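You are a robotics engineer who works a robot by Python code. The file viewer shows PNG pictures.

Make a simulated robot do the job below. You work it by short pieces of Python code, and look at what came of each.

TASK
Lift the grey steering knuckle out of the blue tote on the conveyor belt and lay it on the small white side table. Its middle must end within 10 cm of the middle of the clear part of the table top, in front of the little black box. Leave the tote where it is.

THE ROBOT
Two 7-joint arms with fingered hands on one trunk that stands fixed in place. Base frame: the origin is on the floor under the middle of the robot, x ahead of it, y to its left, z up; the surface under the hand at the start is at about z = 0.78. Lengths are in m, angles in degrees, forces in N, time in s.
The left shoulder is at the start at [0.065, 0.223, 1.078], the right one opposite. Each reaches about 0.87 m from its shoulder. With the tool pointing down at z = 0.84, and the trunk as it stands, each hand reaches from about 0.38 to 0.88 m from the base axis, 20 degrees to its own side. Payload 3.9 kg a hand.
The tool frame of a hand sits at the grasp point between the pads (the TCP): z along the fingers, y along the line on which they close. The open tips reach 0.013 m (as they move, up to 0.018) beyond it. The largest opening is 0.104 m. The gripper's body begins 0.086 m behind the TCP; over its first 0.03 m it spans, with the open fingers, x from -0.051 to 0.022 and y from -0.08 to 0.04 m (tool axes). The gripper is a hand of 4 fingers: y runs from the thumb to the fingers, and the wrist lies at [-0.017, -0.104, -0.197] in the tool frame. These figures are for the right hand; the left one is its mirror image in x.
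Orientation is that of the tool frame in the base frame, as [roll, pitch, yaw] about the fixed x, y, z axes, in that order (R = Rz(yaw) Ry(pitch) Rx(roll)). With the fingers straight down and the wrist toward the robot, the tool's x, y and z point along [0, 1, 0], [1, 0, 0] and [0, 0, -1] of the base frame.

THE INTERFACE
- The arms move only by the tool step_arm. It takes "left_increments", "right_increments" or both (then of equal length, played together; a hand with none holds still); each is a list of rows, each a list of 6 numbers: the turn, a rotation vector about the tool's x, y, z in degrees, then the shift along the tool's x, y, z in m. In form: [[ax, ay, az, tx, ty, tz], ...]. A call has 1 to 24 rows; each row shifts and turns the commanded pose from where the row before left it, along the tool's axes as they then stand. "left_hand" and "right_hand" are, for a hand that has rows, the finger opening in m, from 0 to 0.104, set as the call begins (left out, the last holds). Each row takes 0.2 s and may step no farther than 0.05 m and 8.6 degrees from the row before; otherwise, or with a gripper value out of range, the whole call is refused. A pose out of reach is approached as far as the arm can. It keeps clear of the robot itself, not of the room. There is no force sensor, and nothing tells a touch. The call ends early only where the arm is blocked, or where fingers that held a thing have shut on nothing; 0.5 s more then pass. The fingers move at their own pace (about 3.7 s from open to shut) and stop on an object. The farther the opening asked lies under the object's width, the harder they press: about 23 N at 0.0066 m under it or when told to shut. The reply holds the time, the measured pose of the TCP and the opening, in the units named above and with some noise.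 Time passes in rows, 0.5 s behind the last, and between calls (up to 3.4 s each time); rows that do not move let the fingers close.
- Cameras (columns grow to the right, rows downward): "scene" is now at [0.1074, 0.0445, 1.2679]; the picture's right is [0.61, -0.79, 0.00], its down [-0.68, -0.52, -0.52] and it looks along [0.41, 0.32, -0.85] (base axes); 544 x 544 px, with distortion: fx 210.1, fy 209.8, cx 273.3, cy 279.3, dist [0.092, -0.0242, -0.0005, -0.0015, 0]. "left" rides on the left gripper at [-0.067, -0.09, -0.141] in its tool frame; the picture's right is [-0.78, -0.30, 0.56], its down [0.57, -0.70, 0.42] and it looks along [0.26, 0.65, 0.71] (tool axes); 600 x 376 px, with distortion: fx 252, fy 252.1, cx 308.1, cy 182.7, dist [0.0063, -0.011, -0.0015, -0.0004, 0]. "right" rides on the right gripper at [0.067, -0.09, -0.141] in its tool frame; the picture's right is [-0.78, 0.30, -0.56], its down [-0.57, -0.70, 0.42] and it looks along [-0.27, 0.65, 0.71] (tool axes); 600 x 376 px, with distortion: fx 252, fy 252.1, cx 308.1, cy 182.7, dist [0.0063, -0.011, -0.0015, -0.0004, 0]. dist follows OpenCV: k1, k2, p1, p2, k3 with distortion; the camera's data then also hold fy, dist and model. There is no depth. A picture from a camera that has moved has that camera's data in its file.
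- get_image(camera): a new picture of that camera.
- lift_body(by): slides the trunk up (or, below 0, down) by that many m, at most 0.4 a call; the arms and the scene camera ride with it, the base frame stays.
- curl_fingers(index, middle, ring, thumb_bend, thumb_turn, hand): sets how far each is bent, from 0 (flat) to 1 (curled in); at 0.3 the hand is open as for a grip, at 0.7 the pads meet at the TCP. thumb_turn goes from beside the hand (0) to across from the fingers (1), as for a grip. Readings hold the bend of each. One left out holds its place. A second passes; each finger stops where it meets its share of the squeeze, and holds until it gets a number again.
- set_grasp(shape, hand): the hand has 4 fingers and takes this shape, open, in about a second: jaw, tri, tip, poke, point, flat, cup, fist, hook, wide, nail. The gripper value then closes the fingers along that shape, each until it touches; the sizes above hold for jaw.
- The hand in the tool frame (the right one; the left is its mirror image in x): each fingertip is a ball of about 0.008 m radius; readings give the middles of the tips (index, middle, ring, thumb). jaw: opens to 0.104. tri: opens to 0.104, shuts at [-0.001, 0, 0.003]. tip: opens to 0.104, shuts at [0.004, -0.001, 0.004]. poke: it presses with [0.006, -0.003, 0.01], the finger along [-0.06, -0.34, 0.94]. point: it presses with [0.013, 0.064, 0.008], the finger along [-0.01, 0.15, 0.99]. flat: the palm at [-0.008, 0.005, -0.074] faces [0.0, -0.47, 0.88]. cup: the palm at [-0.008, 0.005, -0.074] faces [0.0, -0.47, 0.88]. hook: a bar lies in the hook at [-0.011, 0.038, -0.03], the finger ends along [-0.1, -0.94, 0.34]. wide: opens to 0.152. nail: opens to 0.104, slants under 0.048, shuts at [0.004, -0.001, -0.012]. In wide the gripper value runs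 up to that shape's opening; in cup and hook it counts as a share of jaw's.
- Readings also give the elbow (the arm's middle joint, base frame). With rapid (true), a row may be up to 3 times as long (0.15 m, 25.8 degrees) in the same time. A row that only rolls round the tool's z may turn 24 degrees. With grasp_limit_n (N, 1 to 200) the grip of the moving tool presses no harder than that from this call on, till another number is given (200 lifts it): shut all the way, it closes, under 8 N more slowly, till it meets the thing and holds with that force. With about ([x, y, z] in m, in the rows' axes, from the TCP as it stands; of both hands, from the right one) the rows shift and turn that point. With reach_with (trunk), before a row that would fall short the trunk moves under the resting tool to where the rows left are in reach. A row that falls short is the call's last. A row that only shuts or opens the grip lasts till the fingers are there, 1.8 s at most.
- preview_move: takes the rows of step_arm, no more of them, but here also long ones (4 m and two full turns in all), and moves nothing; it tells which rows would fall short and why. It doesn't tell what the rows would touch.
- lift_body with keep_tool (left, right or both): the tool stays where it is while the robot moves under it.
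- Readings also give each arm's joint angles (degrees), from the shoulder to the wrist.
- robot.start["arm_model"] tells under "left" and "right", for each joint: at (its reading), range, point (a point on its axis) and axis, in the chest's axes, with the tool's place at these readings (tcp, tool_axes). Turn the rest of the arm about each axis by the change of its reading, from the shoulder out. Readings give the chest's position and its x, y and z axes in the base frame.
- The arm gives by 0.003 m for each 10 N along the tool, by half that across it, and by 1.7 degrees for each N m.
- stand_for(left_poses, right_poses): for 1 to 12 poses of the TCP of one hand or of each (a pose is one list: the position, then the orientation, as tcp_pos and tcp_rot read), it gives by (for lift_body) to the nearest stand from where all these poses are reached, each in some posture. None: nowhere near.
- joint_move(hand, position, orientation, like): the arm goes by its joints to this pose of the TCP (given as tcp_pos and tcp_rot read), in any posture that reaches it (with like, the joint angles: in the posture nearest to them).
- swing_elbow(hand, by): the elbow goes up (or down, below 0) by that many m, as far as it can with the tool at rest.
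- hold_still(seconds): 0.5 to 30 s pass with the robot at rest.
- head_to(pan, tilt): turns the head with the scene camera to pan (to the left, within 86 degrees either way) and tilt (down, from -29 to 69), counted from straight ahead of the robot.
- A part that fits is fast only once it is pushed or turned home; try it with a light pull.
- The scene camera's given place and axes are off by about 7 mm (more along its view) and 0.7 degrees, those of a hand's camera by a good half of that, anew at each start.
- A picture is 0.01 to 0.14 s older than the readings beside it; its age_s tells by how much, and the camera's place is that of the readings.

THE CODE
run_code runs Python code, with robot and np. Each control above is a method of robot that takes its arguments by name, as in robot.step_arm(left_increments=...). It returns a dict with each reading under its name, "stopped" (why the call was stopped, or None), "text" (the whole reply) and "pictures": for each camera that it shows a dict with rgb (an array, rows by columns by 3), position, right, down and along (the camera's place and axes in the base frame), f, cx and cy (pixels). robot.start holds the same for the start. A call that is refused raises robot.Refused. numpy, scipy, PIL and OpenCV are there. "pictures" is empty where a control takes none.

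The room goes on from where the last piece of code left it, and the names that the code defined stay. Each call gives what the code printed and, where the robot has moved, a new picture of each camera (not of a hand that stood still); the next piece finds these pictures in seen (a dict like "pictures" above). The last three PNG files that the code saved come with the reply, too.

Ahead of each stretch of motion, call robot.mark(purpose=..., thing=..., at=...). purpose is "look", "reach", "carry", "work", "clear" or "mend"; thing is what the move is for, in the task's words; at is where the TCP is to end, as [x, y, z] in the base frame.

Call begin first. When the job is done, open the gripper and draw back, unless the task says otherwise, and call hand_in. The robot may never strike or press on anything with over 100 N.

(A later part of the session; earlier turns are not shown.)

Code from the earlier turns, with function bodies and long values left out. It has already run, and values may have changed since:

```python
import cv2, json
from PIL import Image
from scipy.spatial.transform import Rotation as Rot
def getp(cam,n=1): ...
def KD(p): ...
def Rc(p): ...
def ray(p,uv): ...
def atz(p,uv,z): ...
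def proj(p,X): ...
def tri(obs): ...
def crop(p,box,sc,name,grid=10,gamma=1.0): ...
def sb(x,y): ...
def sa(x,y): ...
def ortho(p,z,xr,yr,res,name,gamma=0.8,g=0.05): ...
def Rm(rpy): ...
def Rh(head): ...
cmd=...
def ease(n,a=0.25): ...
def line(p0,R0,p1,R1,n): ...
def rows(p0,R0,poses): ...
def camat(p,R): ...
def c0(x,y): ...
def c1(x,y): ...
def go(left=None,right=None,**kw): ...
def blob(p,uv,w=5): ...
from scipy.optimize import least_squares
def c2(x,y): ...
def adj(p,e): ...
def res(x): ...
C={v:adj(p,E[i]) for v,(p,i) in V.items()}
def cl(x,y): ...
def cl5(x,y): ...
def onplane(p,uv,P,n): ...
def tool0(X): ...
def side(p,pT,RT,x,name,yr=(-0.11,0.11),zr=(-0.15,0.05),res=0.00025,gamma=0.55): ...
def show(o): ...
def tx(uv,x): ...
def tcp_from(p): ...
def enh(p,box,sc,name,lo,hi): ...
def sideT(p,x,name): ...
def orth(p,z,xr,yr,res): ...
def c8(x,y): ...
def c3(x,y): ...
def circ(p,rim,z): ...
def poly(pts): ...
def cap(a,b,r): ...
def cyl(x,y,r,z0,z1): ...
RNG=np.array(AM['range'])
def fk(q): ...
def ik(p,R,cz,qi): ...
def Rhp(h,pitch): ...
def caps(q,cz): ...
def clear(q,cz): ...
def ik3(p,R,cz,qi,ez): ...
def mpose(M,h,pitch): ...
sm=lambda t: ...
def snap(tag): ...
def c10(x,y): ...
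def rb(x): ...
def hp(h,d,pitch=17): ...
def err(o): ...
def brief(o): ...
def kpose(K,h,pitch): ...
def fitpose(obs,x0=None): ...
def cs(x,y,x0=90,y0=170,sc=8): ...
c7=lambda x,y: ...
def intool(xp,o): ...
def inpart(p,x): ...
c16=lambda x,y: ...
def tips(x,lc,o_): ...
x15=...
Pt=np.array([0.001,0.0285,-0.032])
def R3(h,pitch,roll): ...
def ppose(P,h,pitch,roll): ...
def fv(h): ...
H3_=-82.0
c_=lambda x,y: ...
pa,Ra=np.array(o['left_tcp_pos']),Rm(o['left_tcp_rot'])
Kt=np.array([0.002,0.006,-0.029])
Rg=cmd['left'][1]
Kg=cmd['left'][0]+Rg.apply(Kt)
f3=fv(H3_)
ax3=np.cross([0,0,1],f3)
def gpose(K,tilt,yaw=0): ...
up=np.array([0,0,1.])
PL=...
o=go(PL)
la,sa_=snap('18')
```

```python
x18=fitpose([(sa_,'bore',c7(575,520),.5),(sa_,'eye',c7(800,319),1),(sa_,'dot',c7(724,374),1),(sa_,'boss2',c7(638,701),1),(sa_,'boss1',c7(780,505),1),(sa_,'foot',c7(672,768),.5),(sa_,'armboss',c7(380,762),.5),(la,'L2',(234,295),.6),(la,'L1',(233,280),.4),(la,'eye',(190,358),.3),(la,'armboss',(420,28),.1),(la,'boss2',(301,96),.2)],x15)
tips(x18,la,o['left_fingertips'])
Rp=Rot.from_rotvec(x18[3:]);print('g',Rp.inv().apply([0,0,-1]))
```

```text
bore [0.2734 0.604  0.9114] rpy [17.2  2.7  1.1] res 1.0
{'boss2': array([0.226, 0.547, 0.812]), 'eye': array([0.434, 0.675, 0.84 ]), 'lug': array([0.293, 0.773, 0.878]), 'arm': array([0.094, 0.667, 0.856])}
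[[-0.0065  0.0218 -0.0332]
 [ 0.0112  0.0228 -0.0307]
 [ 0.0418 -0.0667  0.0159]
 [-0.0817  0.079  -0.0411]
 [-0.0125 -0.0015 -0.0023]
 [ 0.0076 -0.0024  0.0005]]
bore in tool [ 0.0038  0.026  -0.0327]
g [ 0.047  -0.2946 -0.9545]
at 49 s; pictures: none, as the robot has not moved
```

```python
Ka=Kg+.048*up+.012*f3;Kb=Kg+.100*up+.030*f3
o=go([gpose(Ka+t*(Kb-Ka),18+22*t) for t in ease(8,0.3)]);brief(o);print(o['left_fingertips'][3],o['chest position'])
l19,s19=snap('19')
o=robot.hold_still(seconds=1.5);brief(o)
la,sa_=snap('20');crop(sa_,(70,150,230,300),7,'b.png',10,0.7);enh(la,(100,100,500,376),3,'c.png',5,110)
def flow(a,b,boxes):
    out=[]
    for x0,y0,x1,y1 in boxes:
        A=cv2.cvtColor(a['rgb'],cv2.COLOR_RGB2GRAY).astype(np.float32)[y0:y1,x0:x1];B_=cv2.cvtColor(b['rgb'],cv2.COLOR_RGB2GRAY).astype(np.float32)[y0:y1,x0:x1]
        W=np.eye(2,3,dtype=np.float32)
        try: cv2.findTransformECC(A,B_,W,cv2.MOTION_TRANSLATION);out.append(W[:,2].round(2).tolist())
        except Exception: out.append(None)
    return out
print(flow(l19,la,[(215,275,275,335),(290,300,370,370),(330,120,400,180)]))
```

```text
{'stopped': None, 'clock': 51.7, 'left_tcp_pos': [0.2718, 0.6222, 0.9428], 'left_tcp_rot': [-153.3, -8.7, 0.5], 'left_finger_gap': 0.0659, 'left_shape': 'fingers', 'left_bend': [0.83, 0.79, 0.0, 0.02, 0.54], 'left_fingertips': [[-0.0053, -0.0143, -0.0191], [0.011, -0.0084, -0.013], [0.0395, 0.0975, -0.0248], [-0.0639, -0.072, -0.0228]], 'left_joint angles': [-51.0, 66.5, 45.0, 110.9, 91.1, -83.1, -100.8], 'left_elbow': [-0.0674, 0.4783, 1.1852], "left joints allow a turn about the tool's z of": [120.0, -150.0], 'chest position': [0.0013, 0.0008, 1.2274]}
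51.7 None [0.83, 0.79, 0.0, 0.02, 0.54] [[-0.0053, -0.0143, -0.0191], [0.011, -0.0084, -0.013], [0.0395, 0.0975, -0.0248]]
cmd [0.2718 0.6229 0.9448] err [-0.     -0.0007 -0.002 ] rot err [-0.46 -0.22 -0.06] {'fore': 0.216, 'link': 0.247, 'house': 0.21, 'elbow': 0.216}
[-0.0639, -0.072, -0.0228] [0.0013, 0.0008, 1.2274]
53.2 None [0.83, 0.79, 0.0, 0.02, 0.54] [[-0.0053, -0.0143, -0.0191], [0.011, -0.0084, -0.013], [0.0395, 0.0975, -0.0248]]
cmd [0.2718 0.6229 0.9448] err [-0.0005 -0.0012 -0.0017] rot err [-0.28 -0.27  0.07] {'fore': 0.216, 'link': 0.248, 'house': 0.211, 'elbow': 0.216}
[[0.41999998688697815, 0.12999999523162842], [0.6000000238418579, 0.30000001192092896], [0.5400000214576721, 0.7200000286102295]]
at 53 s; pictures: scene, right, left, b.png, c.png
```

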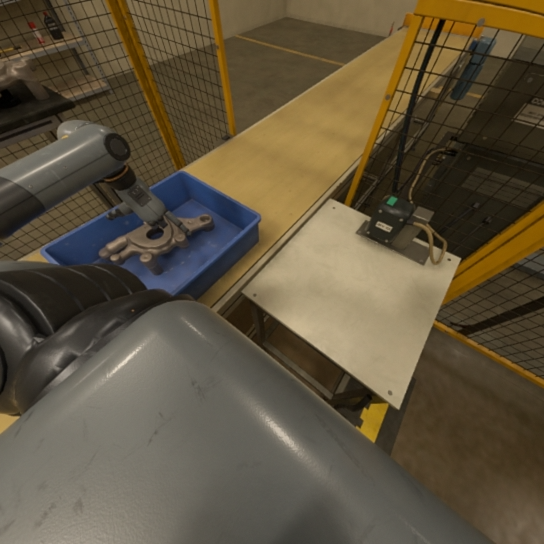

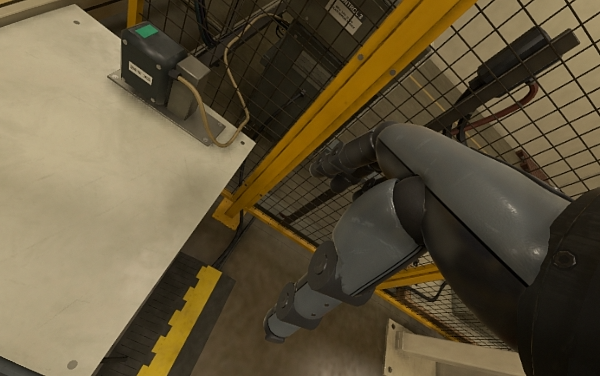

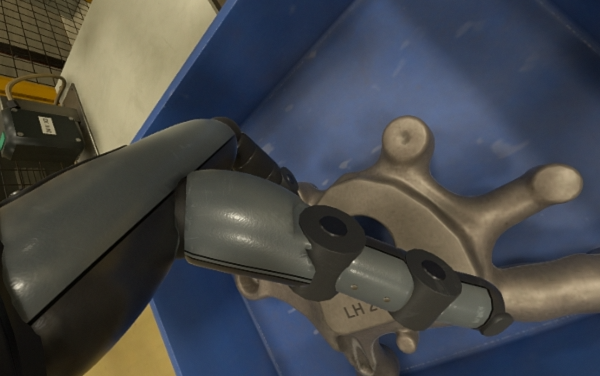

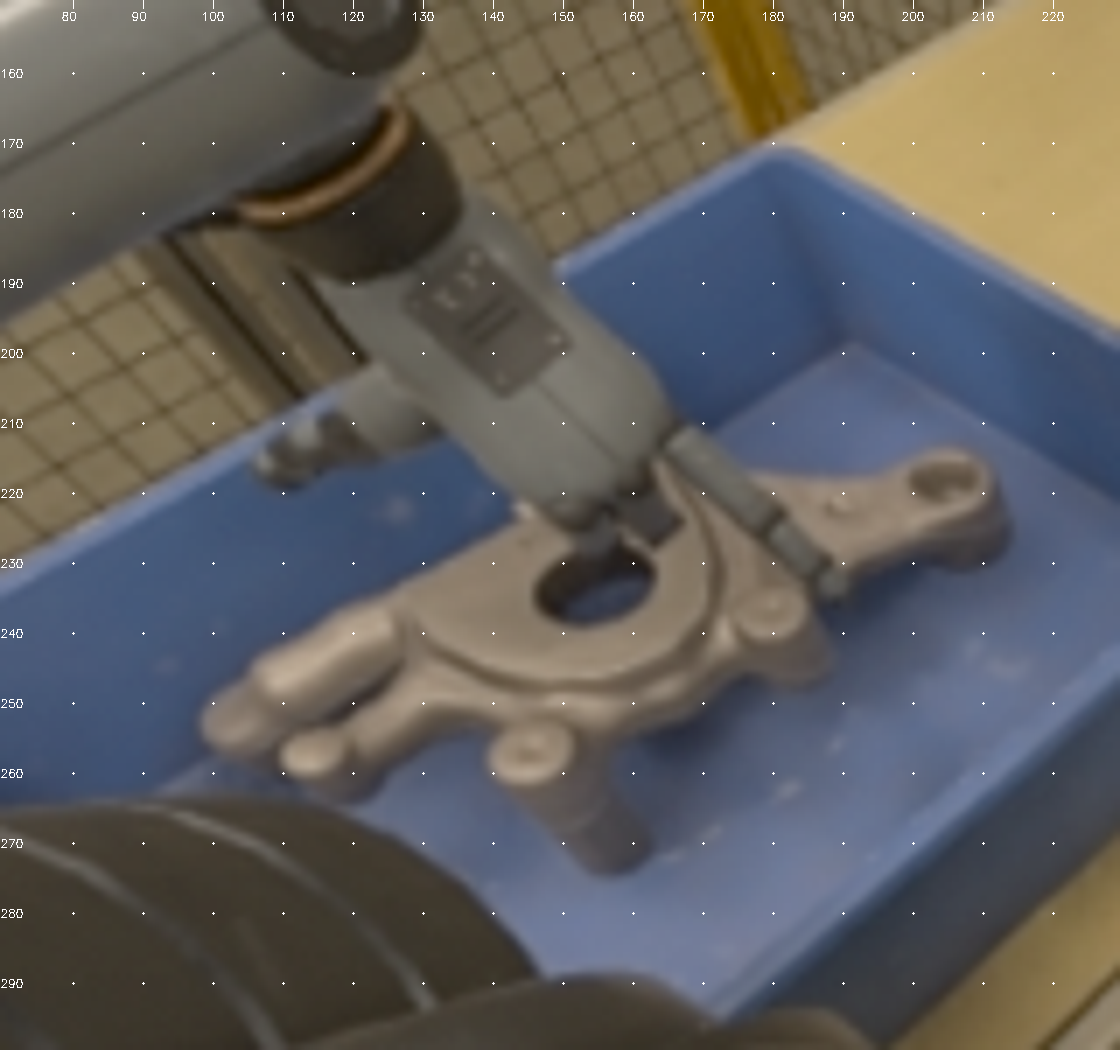

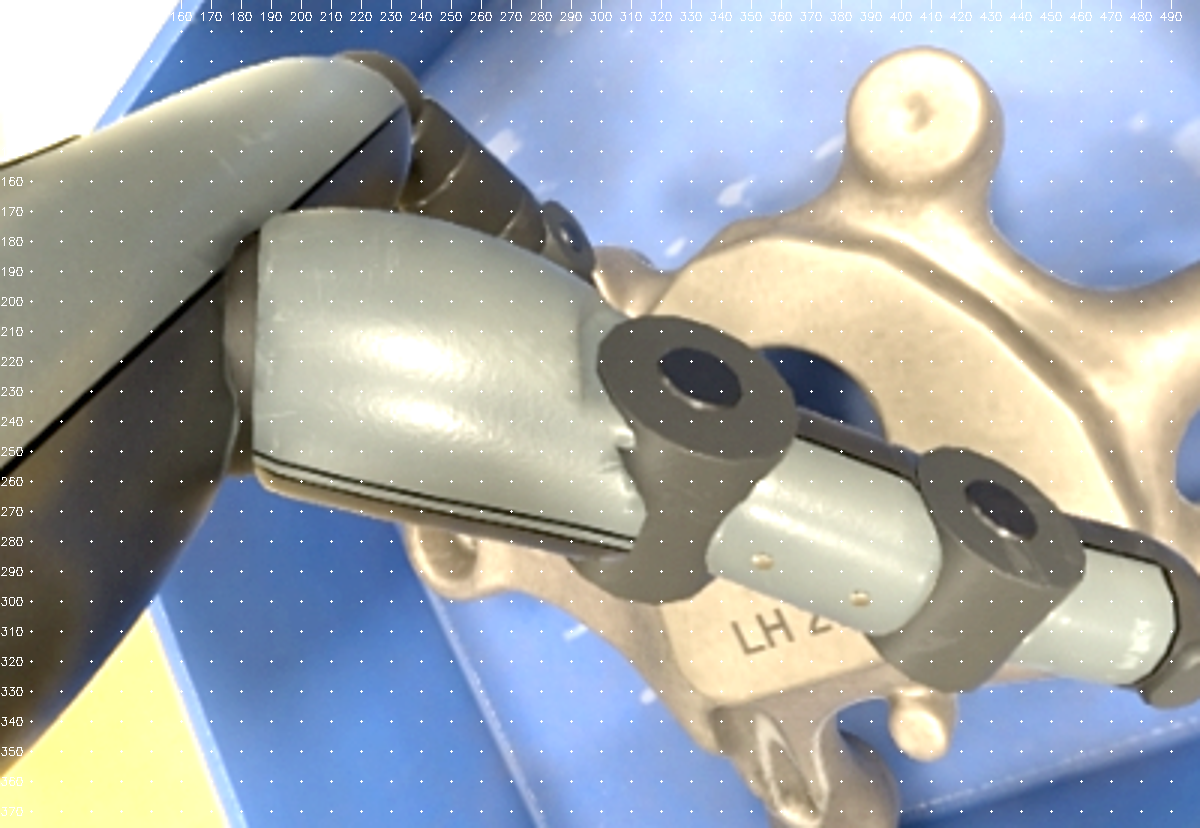

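```python
cq=lambda x,y:cs(x,y,70,150,7)
x20=fitpose([(sa_,'bore',cq(595,586),1),(sa_,'eye',cq(944,481),1),(sa_,'dot',cq(838,502),1),(sa_,'boss2',cq(530,751),1),(sa_,'boss1',cq(770,611),1),(sa_,'foot',cq(614,843),.5),(sa_,'armboss',cq(315,750),1),(la,'L2',(347,318),.6),(la,'L1',(344.5,307.5),.4),(la,'eye',(250,281),.3),(la,'armboss',(557,183),.3),(la,'boss2',(405,137),.6),(la,'nub',(406,343),.3)],x15)
for q in (cq(850,343),):print(atz(sa_,q,0.8089))
print(atz(sa_,(42,251),0.919),atz(sa_,(181,171),0.919),atz(sa_,(260,217),0.919))
ortho(la,0.86,(0.0,0.54),(0.38,0.82),0.0005,'a.png',g=0.05,gamma=0.7);
a=np.hstack([C['s8']['rgb'][160:310,30:270],sa_['rgb'][160:310,30:270]]);Image.fromarray(a).resize((1440,450),Image.BICUBIC).save('b.png')
```

```text
bore [0.266  0.6456 0.891 ] rpy [  0.4   0.1 -26. ] res 1.3
{'boss2': array([0.19, 0.59, 0.81]), 'eye': array([0.435, 0.615, 0.811]), 'lug': array([0.355, 0.772, 0.811]), 'arm': array([0.128, 0.763, 0.811])}
[0.5019 0.7824 0.8089]
[0.0281 0.7856 0.919 ] [0.5118 0.7913 0.919 ] [0.5099 0.4064 0.919 ]
at 53 s; pictures: a.png, b.png
```

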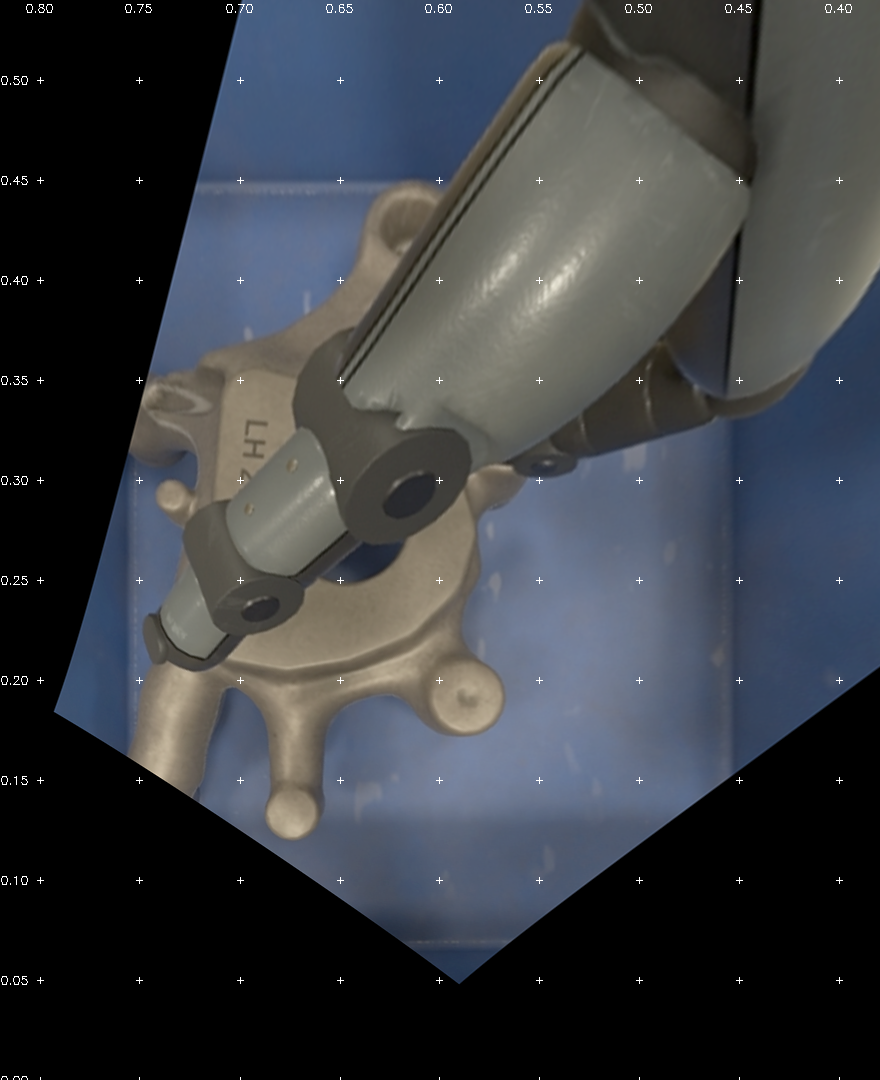

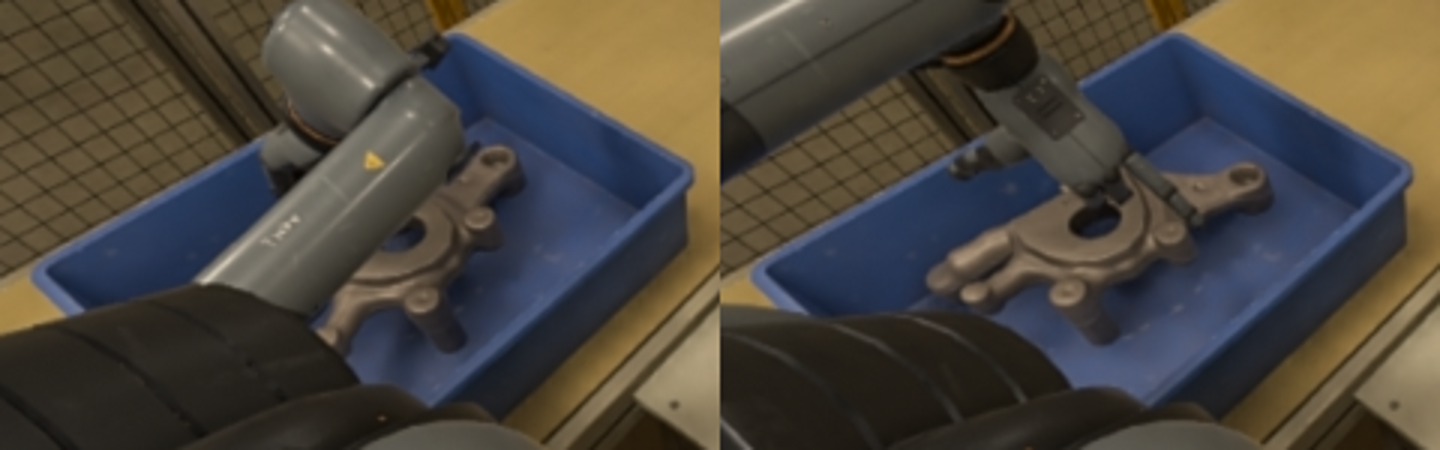

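```python
Bq=x20[:3].copy();Rq=Rot.from_rotvec(x20[3:])
def ikf(p,R,cz,qi,j,val):
    def r_(q):
        f=fk(q);return np.r_[(f[0]+[0,0,cz]-p)*1000,np.degrees((Rot.from_matrix(f[1])*R.inv()).as_rotvec())*3,(q[j]-val)*0.2,(q-qi)*0.002]
    z=least_squares(r_,np.clip(qi,RNG[:,0]+3.1,RNG[:,1]-3.1),bounds=(RNG[:,0]+3,RNG[:,1]-3),max_nfev=40);return z.x,np.linalg.norm(z.fun[:6])
for h in (45,57):
  for cz in (1.228,1.35,1.45):
    p,R=ppose(Bq-0.002*fv(h)-[0,0,0.028],h,30,0)
    for j2 in (30,45,60,75):
        q,e=ikf(p,R,cz,np.array([-50,j2,5,110,-25,-40,90.]),1,j2)
        if e<1: print(h,cz,q.round(),'elbow',(fk(q)[2][3]+[0,0,cz]).round(2),'fe',caps(q,cz)['fore'][1].round(3),clear(q,cz))
```

```text
45 1.228 [-53.  30.  21.  98. -69. -12. 123.] elbow [-0.15  0.35  1.08] fe [0.076 0.526 0.892] {'fore': -0.039, 'link': 0.007, 'house': 0.017, 'elbow': 0.1}
45 1.228 [-58.  45.  13.  97. -70. -22. 140.] elbow [-0.15  0.4   1.13] fe [0.07  0.538 0.902] {'fore': -0.033, 'link': -0.004, 'house': 0.017, 'elbow': 0.129}
45 1.228 [-62.  60.   6.  97. -66. -33. 151.] elbow [-0.12  0.45  1.18] fe [0.068 0.545 0.911] {'fore': -0.024, 'link': -0.01, 'house': 0.017, 'elbow': 0.15}
45 1.228 [-63.  64.   3.  97. -64. -36. 153.] elbow [-0.11  0.46  1.19] fe [0.068 0.547 0.913] {'fore': -0.021, 'link': -0.01, 'house': 0.017, 'elbow': 0.155}
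45 1.35 [-29.   4.  32.  86.   5.   1.  16.] elbow [-0.05  0.25  1.09] fe [0.151 0.47  0.924] {'fore': -0.011, 'link': 0.013, 'house': 0.017, 'elbow': 0.085}
45 1.35 [-42.  45.  -1.  73. -94. -28. 165.] elbow [-0.09  0.41  1.19] fe [0.067 0.554 0.925] {'fore': -0.015, 'link': -0.011, 'house': 0.017, 'elbow': 0.155}
45 1.35 [-38.  60. -21.  73. -76. -41. 167.] elbow [-0.06  0.46  1.23] fe [0.068 0.555 0.926] {'fore': -0.012, 'link': -0.011, 'house': 0.017, 'elbow': 0.174}
45 1.35 [-35.  66. -31.  74. -69. -46. 169.] elbow [-0.04  0.47  1.24] fe [0.068 0.555 0.929] {'fore': -0.01, 'link': -0.01, 'house': 0.018, 'elbow': 0.182}
57 1.228 [-50.  30.  14. 103. -49. -31. 107.] elbow [-0.14  0.35  1.06] fe [0.117 0.477 0.885] {'fore': -0.033, 'link': 0.026, 'house': 0.01, 'elbow': 0.077}
57 1.228 [-55.  45.   7. 103. -49. -39. 122.] elbow [-0.14  0.4   1.12] fe [0.105 0.488 0.891] {'fore': -0.022, 'link': 0.03, 'house': 0.01, 'elbow': 0.105}
57 1.228 [-58.  60.   0. 103. -46. -47. 136.] elbow [-0.11  0.45  1.16] fe [0.098 0.497 0.899] {'fore': -0.01, 'link': 0.023, 'house': 0.01, 'elbow': 0.128}
57 1.228 [-60.  75.  -7. 104. -41. -55. 148.] elbow [-0.07  0.48  1.21] fe [0.093 0.505 0.909] {'fore': 0.001, 'link': 0.016, 'house': 0.01, 'elbow': 0.151}
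57 1.35 [-39.  30.   7.  76. -79. -29. 139.] elbow [-0.09  0.36  1.15] fe [0.097 0.499 0.901] {'fore': -0.012, 'link': 0.021, 'house': 0.01, 'elbow': 0.112}
57 1.35 [-39.  45.  -9.  77. -66. -40. 145.] elbow [-0.08  0.41  1.18] fe [0.094 0.503 0.906] {'fore': -0.004, 'link': 0.017, 'house': 0.01, 'elbow': 0.137}
57 1.35 [-35.  60. -27.  79. -54. -51. 154.] elbow [-0.05  0.46  1.22] fe [0.092 0.508 0.914] {'fore': 0.004, 'link': 0.014, 'house': 0.01, 'elbow': 0.16}
57 1.35 [-25.  72. -49.  81. -43. -59. 163.] elbow [0.   0.49 1.25] fe [0.091 0.513 0.923] {'fore': 0.01, 'link': 0.012, 'house': 0.01, 'elbow': 0.182}
57 1.45 [ -23.   30.    1.   47. -104.  -32.  168.] elbow [-0.02  0.36  1.21] fe [0.091 0.515 0.927] {'fore': 0.009, 'link': 0.012, 'house': 0.01, 'elbow': 0.153}
57 1.45 [-19.  45. -33.  48. -71. -45. 168.] elbow [0.   0.41 1.24] fe [0.091 0.516 0.928] {'fore': 0.011, 'link': 0.012, 'house': 0.01, 'elbow': 0.177}
57 1.45 [-17.  48. -41.  48. -64. -48. 169.] elbow [0.01 0.42 1.25] fe [0.092 0.516 0.929] {'fore': 0.013, 'link': 0.013, 'house': 0.01, 'elbow': 0.182}
at 53 s; pictures: none, as the robot has not moved
```

```python
for h in (50,57):
  for cz in (1.228,1.32):
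    p,R=ppose(Bq-0.002*fv(h)-[0,0,0.028],h,30,0)
    for j2 in (20,35,50,65):
        q,e=ikf(p,R,cz,np.array([-50,j2,5,100,125,40,-50.]),1,j2)
        if e<1: print(h,cz,q.round(),'elbow',(fk(q)[2][3]+[0,0,cz]).round(2),'fe',caps(q,cz)['fore'][1].round(3),clear(q,cz))
h=55;Pg=Bq-0.002*fv(h)-[0,0,0.028]
for cz in (1.228,1.32):
  q=np.array([-50,35,10,100,125,35,-60.]);print(cz)
  for P_,hh,pp in [(Pg,h,30),(Pg+[0,0,.07],h,10),(Pg+[0,0,.14],h,-15),(Pg+[0,0,.28],h,-20),([.40,.48,1.14],h,-20),([.5,.28,1.12],h-10,-20),([.52,.06,1.0],h-20,-20),([.52,.06,.835],h-20,30)]:
    p,R=ppose(P_,hh,pp,0);q,e=ik(p,R,cz,q);print(np.round(P_,2),hh,pp,q.round(),round(e,1),'elbow',(fk(q)[2][3]+[0,0,cz]).round(2),clear(q,cz))
```

```text
50 1.228 [-57.  40.  27. 113. 161.  28. -95.] elbow [-0.15  0.39  1.12] fe [0.137 0.524 0.995] {'fore': 0.061, 'link': 0.048, 'house': 0.024, 'elbow': 0.13}
50 1.228 [-60.  50.  23. 114. 155.  34. -79.] elbow [-0.14  0.42  1.15] fe [0.15  0.514 0.995] {'fore': 0.073, 'link': 0.048, 'house': 0.025, 'elbow': 0.146}
50 1.228 [-63.  62.  17. 115. 151.  41. -64.] elbow [-0.11  0.45  1.19] fe [0.16  0.502 0.99 ] {'fore': 0.069, 'link': 0.048, 'house': 0.025, 'elbow': 0.163}
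50 1.32 [ -42.   21.   30.   97.  161.   11. -118.] elbow [-0.12  0.32  1.11] fe [0.118 0.538 0.989] {'fore': 0.052, 'link': 0.048, 'house': 0.025, 'elbow': 0.115}
50 1.32 [-46.  35.  17. 100. 139.  24. -82.] elbow [-0.12  0.38  1.15] fe [0.148 0.516 0.995] {'fore': 0.073, 'link': 0.048, 'house': 0.025, 'elbow': 0.141}
50 1.32 [-47.  50.   5. 100. 136.  36. -63.] elbow [-0.1   0.43  1.2 ] fe [0.161 0.502 0.99 ] {'fore': 0.069, 'link': 0.048, 'house': 0.025, 'elbow': 0.163}
50 1.32 [-44.  65.  -8. 100. 138.  47. -49.] elbow [-0.06  0.47  1.23] fe [0.168 0.491 0.982] {'fore': 0.055, 'link': 0.048, 'house': 0.025, 'elbow': 0.184}
57 1.228 [-54.  38.  26. 115. 161.  37. -95.] elbow [-0.15  0.38  1.1 ] fe [0.152 0.51  0.995] {'fore': 0.061, 'link': 0.032, 'house': 0.009, 'elbow': 0.115}
57 1.228 [-58.  50.  21. 116. 158.  43. -80.] elbow [-0.13  0.42  1.14] fe [0.166 0.501 0.995] {'fore': 0.072, 'link': 0.032, 'house': 0.01, 'elbow': 0.135}
57 1.228 [-60.  65.  15. 116. 157.  51. -64.] elbow [-0.1   0.46  1.19] fe [0.178 0.491 0.99 ] {'fore': 0.061, 'link': 0.032, 'house': 0.01, 'elbow': 0.159}
57 1.32 [ -41.   20.   27.  100.  150.   22. -105.] elbow [-0.11  0.32  1.11] fe [0.143 0.515 0.994] {'fore': 0.061, 'link': 0.032, 'house': 0.01, 'elbow': 0.107}
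57 1.32 [-44.  35.  15. 101. 142.  34. -82.] elbow [-0.11  0.38  1.15] fe [0.164 0.503 0.995] {'fore': 0.073, 'link': 0.032, 'house': 0.01, 'elbow': 0.133}
57 1.32 [-45.  50.   4. 101. 142.  44. -66.] elbow [-0.09  0.43  1.19] fe [0.177 0.492 0.991] {'fore': 0.062, 'link': 0.032, 'house': 0.01, 'elbow': 0.156}
57 1.32 [-42.  65.  -9. 101. 146.  53. -53.] elbow [-0.05  0.47  1.23] fe [0.186 0.483 0.984] {'fore': 0.051, 'link': 0.032, 'house': 0.01, 'elbow': 0.179}
1.228
[0.26 0.64 0.86] 55 30 [-59.  55.  20. 115. 156.  43. -75.] 0.0 elbow [-0.13  0.44  1.16] {'fore': 0.071, 'link': 0.037, 'house': 0.013, 'elbow': 0.146}
[0.26 0.64 0.93] 55 10 [-63.  44.  29. 126. 161.  44. -89.] 72.1 elbow [-0.16  0.4   1.15] {'fore': 0.095, 'link': 0.038, 'house': 0.035, 'elbow': 0.162}
[0.26 0.64 1.  ] 55 -15 [ -63.   33.   33.  141.  161.   59. -105.] 164.7 elbow [-0.18  0.35  1.13] {'fore': 0.129, 'link': 0.07, 'house': 0.062, 'elbow': 0.166}
[0.26 0.64 1.14] 55 -20 [ -63.   38.   45.  141.  161.   60. -102.] 229.1 elbow [-0.17  0.38  1.14] {'fore': 0.176, 'link': 0.124, 'house': 0.123, 'elbow': 0.191}
[0.4  0.48 1.14] 55 -20 [  16.    5.   45.  141.  161.  112. -169.] 106.4 elbow [0.18 0.26 0.96] {'fore': 0.108, 'link': 0.293, 'house': 0.252, 'elbow': 0.096}
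[0.5  0.28 1.12] 45 -20 [  23.  -20.   17.  141.  138.  112. -169.] 72.5 elbow [0.19 0.12 0.98] {'fore': 0.236, 'link': 0.33, 'house': 0.306, 'elbow': 0.235}
[0.52 0.06 1.  ] 35 -20 [  14.  -20.   -8.  120.  148.  112. -150.] 26.3 elbow [0.16 0.12 0.97] {'fore': 0.274, 'link': 0.359, 'house': 0.368, 'elbow': 0.247}
[0.52 0.06 0.84] 35 30 [   3.    2.  -41.   99.  119.   82. -104.] 0.0 elbow [0.11 0.21 0.94] {'fore': 0.218, 'link': 0.375, 'house': 0.37, 'elbow': 0.145}
1.32
[0.26 0.64 0.86] 55 30 [-46.  44.   9. 101. 140.  38. -71.] 0.0 elbow [-0.11  0.41  1.18] {'fore': 0.068, 'link': 0.037, 'house': 0.013, 'elbow': 0.15}
[0.26 0.64 0.93] 55 10 [-63. 120. -12. 112. 161.  43.  -6.] 21.7 elbow [0.12 0.49 1.42] {'fore': 0.141, 'link': 0.136, 'house': 0.127, 'elbow': 0.358}
[0.26 0.64 1.  ] 55 -15 [-36. 144. -37. 115. 161.   3.  14.] 0.0 elbow [0.17 0.42 1.5 ] {'fore': 0.254, 'link': 0.254, 'house': 0.244, 'elbow': 0.451}
[0.26 0.64 1.14] 55 -20 [ 54. 144. -87. 120. 104. -51.  43.] 15.7 elbow [-0.03  0.43  1.49] {'fore': 0.389, 'link': 0.389, 'house': 0.357, 'elbow': 0.481}
[0.4  0.48 1.14] 55 -20 [ 58. 130. -74. 139.  86. -62.  85.] 0.0 elbow [0.02 0.47 1.46] {'fore': 0.36, 'link': 0.36, 'house': 0.326, 'elbow': 0.461}
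[0.5  0.28 1.12] 45 -20 [ 69.  91. -73. 135.  75. -81. 108.] 0.0 elbow [0.19 0.49 1.38] {'fore': 0.375, 'link': 0.382, 'house': 0.334, 'elbow': 0.394}
[0.52 0.06 1.  ] 35 -20 [ 70.  47. -86. 116.  58. -84. 123.] 0.0 elbow [0.34 0.36 1.28] {'fore': 0.312, 'link': 0.41, 'house': 0.381, 'elbow': 0.311}
[0.52 0.06 0.84] 35 30 [  58.   10. -123.   72.   18.  -97.  152.] 0.0 elbow [0.32 0.21 1.15] {'fore': 0.248, 'link': 0.362, 'house': 0.37, 'elbow': 0.247}
at 53 s; pictures: none, as the robot has not moved
```

```python
for h in (54,60,66):
  for cz in (1.38,1.43,1.47):
    p,R=ppose(Bq-0.002*fv(h)-[0,0,0.028],h,27,7)
    for j2 in (25,40,55):
        q,e=ikf(p,R,cz,np.array([-30,j2,-5,70,-70,-40,140.]),1,j2)
        if e<1: print(h,cz,q.round(),'elbow',(fk(q)[2][3]+[0,0,cz]).round(2),clear(q,cz))
h=60;Pg=Bq-0.002*fv(h)-[0,0,0.028]
for cz in (1.43,):
  q=np.array([-25,40,-15,55,-70,-40,155.]);print(cz)
  for P_,hh,pp in [(Pg+[0,0,.07],h,27),(Pg,h,27),(Pg+[0,0,.07],h,8),(Pg+[0,0,.14],h,-15),(Pg+[0,0,.28],h,-18),([.40,.48,1.14],h-20,-18),([.5,.28,1.12],h-45,-18),([.52,.06,1.0],h-65,-18),([.50,.07,.835],h-65,27)]:
    p,R=ppose(P_,hh,pp,7);q,e=ik(p,R,cz,q);print(np.round(P_,2),hh,pp,q.round(),round(e,1),'elbow',(fk(q)[2][3]+[0,0,cz]).round(2),clear(q,cz),caps(q,cz)['fore'][1].round(3))
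```

```text
54 1.38 [-35.  25.  12.  71. -85. -23. 131.] elbow [-0.08  0.34  1.16] {'fore': -0.001, 'link': 0.02, 'house': 0.022, 'elbow': 0.117}
54 1.38 [-36.  40.  -6.  72. -70. -35. 136.] elbow [-0.08  0.4   1.19] {'fore': 0.004, 'link': 0.018, 'house': 0.022, 'elbow': 0.144}
54 1.38 [-33.  55. -25.  73. -56. -45. 145.] elbow [-0.05  0.44  1.23] {'fore': 0.011, 'link': 0.016, 'house': 0.022, 'elbow': 0.168}
54 1.43 [ -28.   25.   12.   57. -104.  -23.  150.] elbow [-0.05  0.34  1.19] {'fore': 0.01, 'link': 0.015, 'house': 0.022, 'elbow': 0.14}
54 1.43 [-28.  40. -14.  57. -77. -36. 149.] elbow [-0.04  0.4   1.22] {'fore': 0.012, 'link': 0.015, 'house': 0.022, 'elbow': 0.164}
54 1.43 [-21.  55. -43.  59. -55. -48. 157.] elbow [-0.    0.45  1.26] {'fore': 0.016, 'link': 0.016, 'house': 0.022, 'elbow': 0.19}
54 1.47 [ -21.   25.   13.   44. -120.  -25.  165.] elbow [-0.01  0.35  1.22] {'fore': 0.019, 'link': 0.019, 'house': 0.022, 'elbow': 0.161}
54 1.47 [-18.  40. -25.  42. -80. -39. 161.] elbow [0.   0.4  1.25] {'fore': 0.018, 'link': 0.018, 'house': 0.022, 'elbow': 0.184}
54 1.47 [ -7.  53. -68.  46. -47. -51. 169.] elbow [0.05 0.44 1.28] {'fore': 0.021, 'link': 0.021, 'house': 0.023, 'elbow': 0.211}
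60 1.38 [-33.  25.   8.  73. -72. -31. 122.] elbow [-0.07  0.34  1.15] {'fore': 0.006, 'link': 0.022, 'house': 0.015, 'elbow': 0.109}
60 1.38 [-34.  40.  -9.  74. -59. -42. 130.] elbow [-0.07  0.4   1.19] {'fore': 0.015, 'link': 0.025, 'house': 0.015, 'elbow': 0.135}
60 1.38 [-31.  55. -28.  75. -47. -51. 140.] elbow [-0.04  0.45  1.23] {'fore': 0.022, 'link': 0.029, 'house': 0.015, 'elbow': 0.161}
60 1.43 [-27.  25.   7.  58. -86. -30. 138.] elbow [-0.04  0.34  1.19] {'fore': 0.018, 'link': 0.028, 'house': 0.015, 'elbow': 0.132}
60 1.43 [-26.  40. -17.  59. -65. -42. 142.] elbow [-0.03  0.4   1.22] {'fore': 0.022, 'link': 0.029, 'house': 0.015, 'elbow': 0.157}
60 1.43 [-19.  55. -45.  62. -45. -53. 152.] elbow [0.01 0.45 1.25] {'fore': 0.028, 'link': 0.029, 'house': 0.015, 'elbow': 0.186}
60 1.47 [ -20.   25.    6.   44. -100.  -30.  152.] elbow [-0.    0.35  1.22] {'fore': 0.026, 'link': 0.029, 'house': 0.015, 'elbow': 0.155}
60 1.47 [-17.  40. -29.  45. -66. -43. 154.] elbow [0.01 0.4  1.24] {'fore': 0.029, 'link': 0.029, 'house': 0.015, 'elbow': 0.18}
60 1.47 [ -6.  53. -69.  49. -37. -54. 164.] elbow [0.05 0.44 1.27] {'fore': 0.032, 'link': 0.029, 'house': 0.015, 'elbow': 0.208}
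66 1.38 [-32.  25.   5.  74. -63. -39. 117.] elbow [-0.07  0.34  1.15] {'fore': -0.008, 'link': 0.006, 'house': 0.009, 'elbow': 0.101}
66 1.38 [-32.  40. -11.  75. -51. -48. 126.] elbow [-0.06  0.4   1.18] {'fore': 0.007, 'link': 0.01, 'house': 0.009, 'elbow': 0.127}
66 1.38 [-28.  55. -30.  77. -39. -57. 138.] elbow [-0.03  0.45  1.22] {'fore': 0.016, 'link': 0.015, 'house': 0.009, 'elbow': 0.155}
66 1.43 [-25.  25.   3.  59. -74. -37. 130.] elbow [-0.03  0.34  1.18] {'fore': 0.004, 'link': 0.012, 'house': 0.009, 'elbow': 0.126}
66 1.43 [-24.  40. -20.  60. -55. -48. 138.] elbow [-0.02  0.4   1.22] {'fore': 0.015, 'link': 0.016, 'house': 0.009, 'elbow': 0.152}
66 1.43 [-16.  55. -48.  64. -36. -57. 149.] elbow [0.02 0.45 1.25] {'fore': 0.023, 'link': 0.02, 'house': 0.009, 'elbow': 0.182}
66 1.47 [-18.  25.   1.  44. -84. -36. 144.] elbow [0.   0.34 1.21] {'fore': 0.015, 'link': 0.018, 'house': 0.009, 'elbow': 0.151}
66 1.47 [-15.  40. -32.  46. -54. -48. 149.] elbow [0.02 0.4  1.24] {'fore': 0.023, 'link': 0.02, 'house': 0.009, 'elbow': 0.176}
66 1.47 [ -2.  54. -74.  51. -26. -58. 162.] elbow [0.07 0.44 1.28] {'fore': 0.032, 'link': 0.02, 'house': 0.009, 'elbow': 0.21}
1.43
[0.27 0.64 0.93] 60 27 [-37.  45. -12.  79. -53. -45. 130.] 0.0 elbow [-0.07  0.41  1.26] {'fore': 0.05, 'link': 0.05, 'house': 0.076, 'elbow': 0.205} [0.115 0.483 0.983]
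[0.27 0.64 0.86] 60 27 [-26.  41. -19.  59. -63. -43. 143.] 0.0 elbow [-0.03  0.4   1.22] {'fore': 0.023, 'link': 0.029, 'house': 0.015, 'elbow': 0.159} [0.11  0.492 0.923]
[0.27 0.64 0.93] 60 8 [-38.  66. -21.  92. -15. -44. 119.] 0.0 elbow [-0.04  0.47  1.33] {'fore': 0.104, 'link': 0.104, 'house': 0.134, 'elbow': 0.271} [0.141 0.493 1.044]
[0.27 0.64 1.  ] 60 -15 [-58.  91.  -0. 107.  41. -38.  94.] 0.0 elbow [-0.    0.51  1.46] {'fore': 0.232, 'link': 0.232, 'house': 0.241, 'elbow': 0.401} [0.194 0.52  1.175]
[0.27 0.64 1.14] 60 -18 [-63.  66.  39. 120.  56. -71.  62.] 0.0 elbow [-0.09  0.47  1.41] {'fore': 0.37, 'link': 0.37, 'house': 0.367, 'elbow': 0.416} [0.232 0.516 1.32 ]
[0.4  0.48 1.14] 40 -18 [-55.  97.  26. 129.  58. -64.  80.] 0.0 elbow [0.04 0.51 1.48] {'fore': 0.354, 'link': 0.354, 'house': 0.324, 'elbow': 0.467} [0.309 0.382 1.317]
[0.5  0.28 1.12] 15 -18 [-63. 144.  34. 125.  65. -43.  95.] 3.5 elbow [0.23 0.41 1.57] {'fore': 0.366, 'link': 0.366, 'house': 0.33, 'elbow': 0.52} [0.368 0.248 1.3  ]
[0.52 0.06 1.  ] -5 -18 [-63. 144.  29. 132.  25. -23. 116.] 175.1 elbow [0.23 0.41 1.56] {'fore': 0.35, 'link': 0.35, 'house': 0.351, 'elbow': 0.51} [0.319 0.245 1.281]
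[0.5  0.07 0.84] -5 27 [-63. 144.  14. 126. -35. -26. 156.] 331.1 elbow [0.22 0.42 1.56] {'fore': 0.288, 'link': 0.288, 'house': 0.292, 'elbow': 0.495} [0.311 0.328 1.243]
at 53 s; pictures: none, as the robot has not moved
```

```python
HG,PG,RG=60.0,27.0,7.0;fg=fv(HG)
Pg=Bq-0.002*fg-[0,0,0.028]
Pend=Bq+0.012*fg+[0,0,0.062]
robot.mark(purpose='mend',thing='grey steering knuckle',at=[float(x) for x in ppose(Pend,HG,PG,RG)[0]])
o=robot.curl_fingers(index=0.78,middle=0.78,thumb_turn=0.0,thumb_bend=0.0,hand='left')
o=robot.lift_body(by=0.20,keep_tool='left');show(o)
cmd['left']=[np.array(o['left_tcp_pos']),Rm(o['left_tcp_rot'])]
def resample(path,n,a=0.15,w=0.15):
    # even steps along a dense list of poses, eased at both ends
    d=[0]+[np.hypot(np.linalg.norm(b[0]-a_[0]),w*(a_[1].inv()*b[1]).magnitude()) for a_,b in zip(path,path[1:])];d=np.cumsum(d);d/=d[-1]
    from scipy.spatial.transform import Slerp
    sl=Slerp(d,Rot.concatenate([x[1] for x in path]));Ps=np.array([x[0] for x in path])
    return [(np.array([np.interp(t,d,Ps[:,k]) for k in range(3)]),sl(min(t,1.0))) for t in ease(n,a)]
Ps=cmd['left'][0]+cmd['left'][1].apply(Pt);e0=o['left_tcp_rot'];h0,pi0,ro0=e0[2]-90,180-e0[0]%360,-e0[1];print(Ps,h0,pi0,ro0,np.degrees((R3(h0,pi0,ro0).inv()*cmd['left'][1]).magnitude()))
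path=[ppose(Ps+(Pend-Ps)*t,h0+(HG-h0)*(1-(1-t)**2),pi0+(PG-pi0)*t**2.2,ro0+(RG-ro0)*t) for t in np.linspace(0,1,200)]
PL=resample(path,24,0.11);rw=rows(*cmd['left'],PL);print(np.linalg.norm(np.array(rw)[:,:3],axis=1).max())
print(robot.preview_move(left_increments=rw)['text'])
q=np.array(o['left_joint angles']);cz=o['chest position'][2]
for p,R in PL[1::2]:
    q,e=ik(p,R,cz,q);print(q.round(),round(e,1),(fk(q)[2][3]+[0,0,cz]).round(2),min(clear(q,cz).values()),(p+R.apply([[.039,.097,-.024],[0,-.008,-.009]]))[:,2])
```

```text
{'stopped': None, 'clock': 58.7, 'left_tcp_pos': [0.2725, 0.6242, 0.9424], 'left_tcp_rot': [-153.2, -8.7, 0.2], 'left_finger_gap': 0.1185, 'left_shape': 'fingers', 'left_bend': [0.78, 0.78, 0.0, 0.03, 0.0], 'left_fingertips': [[-0.0061, -0.0081, -0.0088], [0.0118, -0.0066, -0.0108], [0.0395, 0.0975, -0.0248], [-0.1067, -0.0446, -0.0892]], 'left_joint angles': [-32.8, 62.0, 9.5, 92.3, 79.4, -62.8, -108.7], 'left_elbow': [-0.0266, 0.478, 1.3135], 'chest position': [0.0007, -0.0003, 1.4261]}
[0.2713 0.5843 0.9581] -89.8 -26.80000000000001 8.7 2.297792173394327e-14
8.143399802894134
every row is in reach
left fingertips at the last pose, as now bent (base frame): [[0.262, 0.635, 0.916], [0.248, 0.644, 0.921], [0.273, 0.728, 0.982], [0.321, 0.521, 0.957]]
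[ -33.   61.   10.   93.   78.  -62. -103.] 0.0 [-0.03  0.47  1.31] 0.207 [0.9261 0.9538]
[-35.  59.  12.  94.  75. -60. -88.] 0.0 [-0.04  0.47  1.31] 0.206 [0.9259 0.9534]
[-36.  56.  14.  95.  70. -58. -71.] 0.0 [-0.05  0.46  1.3 ] 0.207 [0.926  0.9527]
[-37.  53.  16.  97.  64. -58. -55.] 0.0 [-0.06  0.45  1.29] 0.208 [0.9265 0.9518]
[-37.  48.  18.  98.  57. -58. -38.] 0.0 [-0.07  0.43  1.28] 0.209 [0.9276 0.9503]
[-37.  43.  19. 100.  49. -58. -22.] 0.0 [-0.07  0.42  1.26] 0.211 [0.9295 0.9482]
[-36.  36.  21. 101.  40. -58.  -7.] 0.0 [-0.08  0.39  1.24] 0.212 [0.9326 0.9452]
[-34.  28.  23. 102.  28. -57.   7.] 0.0 [-0.08  0.36  1.21] 0.192 [0.9379 0.9408]
[-31.  18.  26. 102.  12. -53.  19.] 0.0 [-0.07  0.32  1.18] 0.162 [0.9465 0.9346]
[-26.   6.  30.  98.  -8. -41.  29.] 0.0 [-0.04  0.26  1.16] 0.119 [0.9597 0.9265]
[-16.  -7.  44.  90. -29. -20.  32.] 0.0 [0.01 0.21 1.14] 0.069 [0.9754 0.9186]
[-10. -11.  53.  87. -34. -10.  31.] 0.0 [0.04 0.19 1.14] 0.052 [0.9814 0.9161]
at 59 s; pictures: scene, right, left
```

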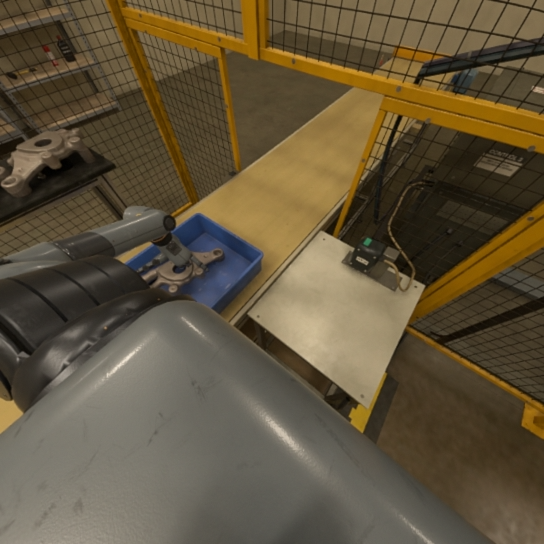

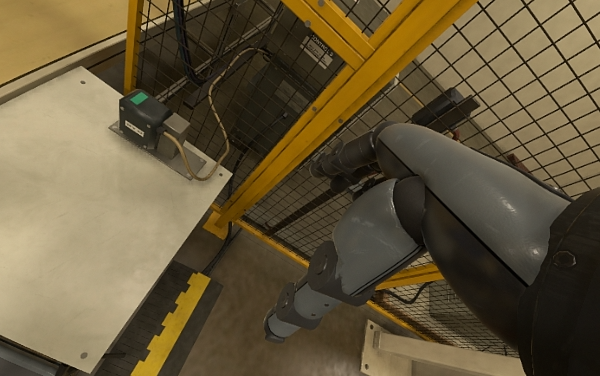

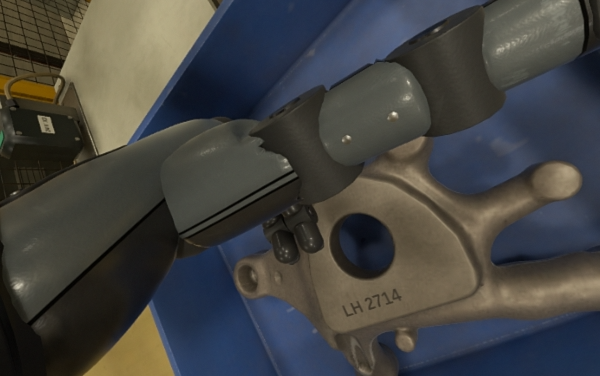

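```python
l21,_=snap('21')
o=go(PL);brief(o)
la,sa_=snap('22');crop(la,(200,130,500,376),4,'a.png',20,0.7);crop(l21,(280,180,460,360),6,'b.png',20,0.7)
```

```text
{'stopped': None, 'clock': 63.9, 'left_tcp_pos': [0.2637, 0.6479, 0.9125], 'left_tcp_rot': [152.8, -7.3, 150.6], 'left_finger_gap': 0.1186, 'left_shape': 'fingers', 'left_bend': [0.78, 0.78, 0.0, 0.03, 0.0], 'left_fingertips': [[-0.0061, -0.0081, -0.0088], [0.0118, -0.0066, -0.0108], [0.0395, 0.0975, -0.0248], [-0.1067, -0.0446, -0.0892]], 'left_joint angles': [-19.6, -4.5, 42.9, 82.7, -63.7, -10.9, 71.5], 'left_elbow': [-0.0083, 0.2171, 1.1474], "left joints allow a turn about the tool's z of": [320.0, -20.0], 'chest position': [0.0009, -0.0006, 1.4265]}
63.9 None [0.78, 0.78, 0.0, 0.03, 0.0] [[-0.0061, -0.0081, -0.0088], [0.0118, -0.0066, -0.0108], [0.0395, 0.0975, -0.0248]]
cmd [0.2631 0.6487 0.9117] err [ 0.0006 -0.0008  0.0008] rot err [-0.13  0.54 -0.39] {'fore': 0.037, 'link': 0.037, 'house': 0.098, 'elbow': 0.148}
at 64 s; pictures: scene, left, a.png, b.png
```

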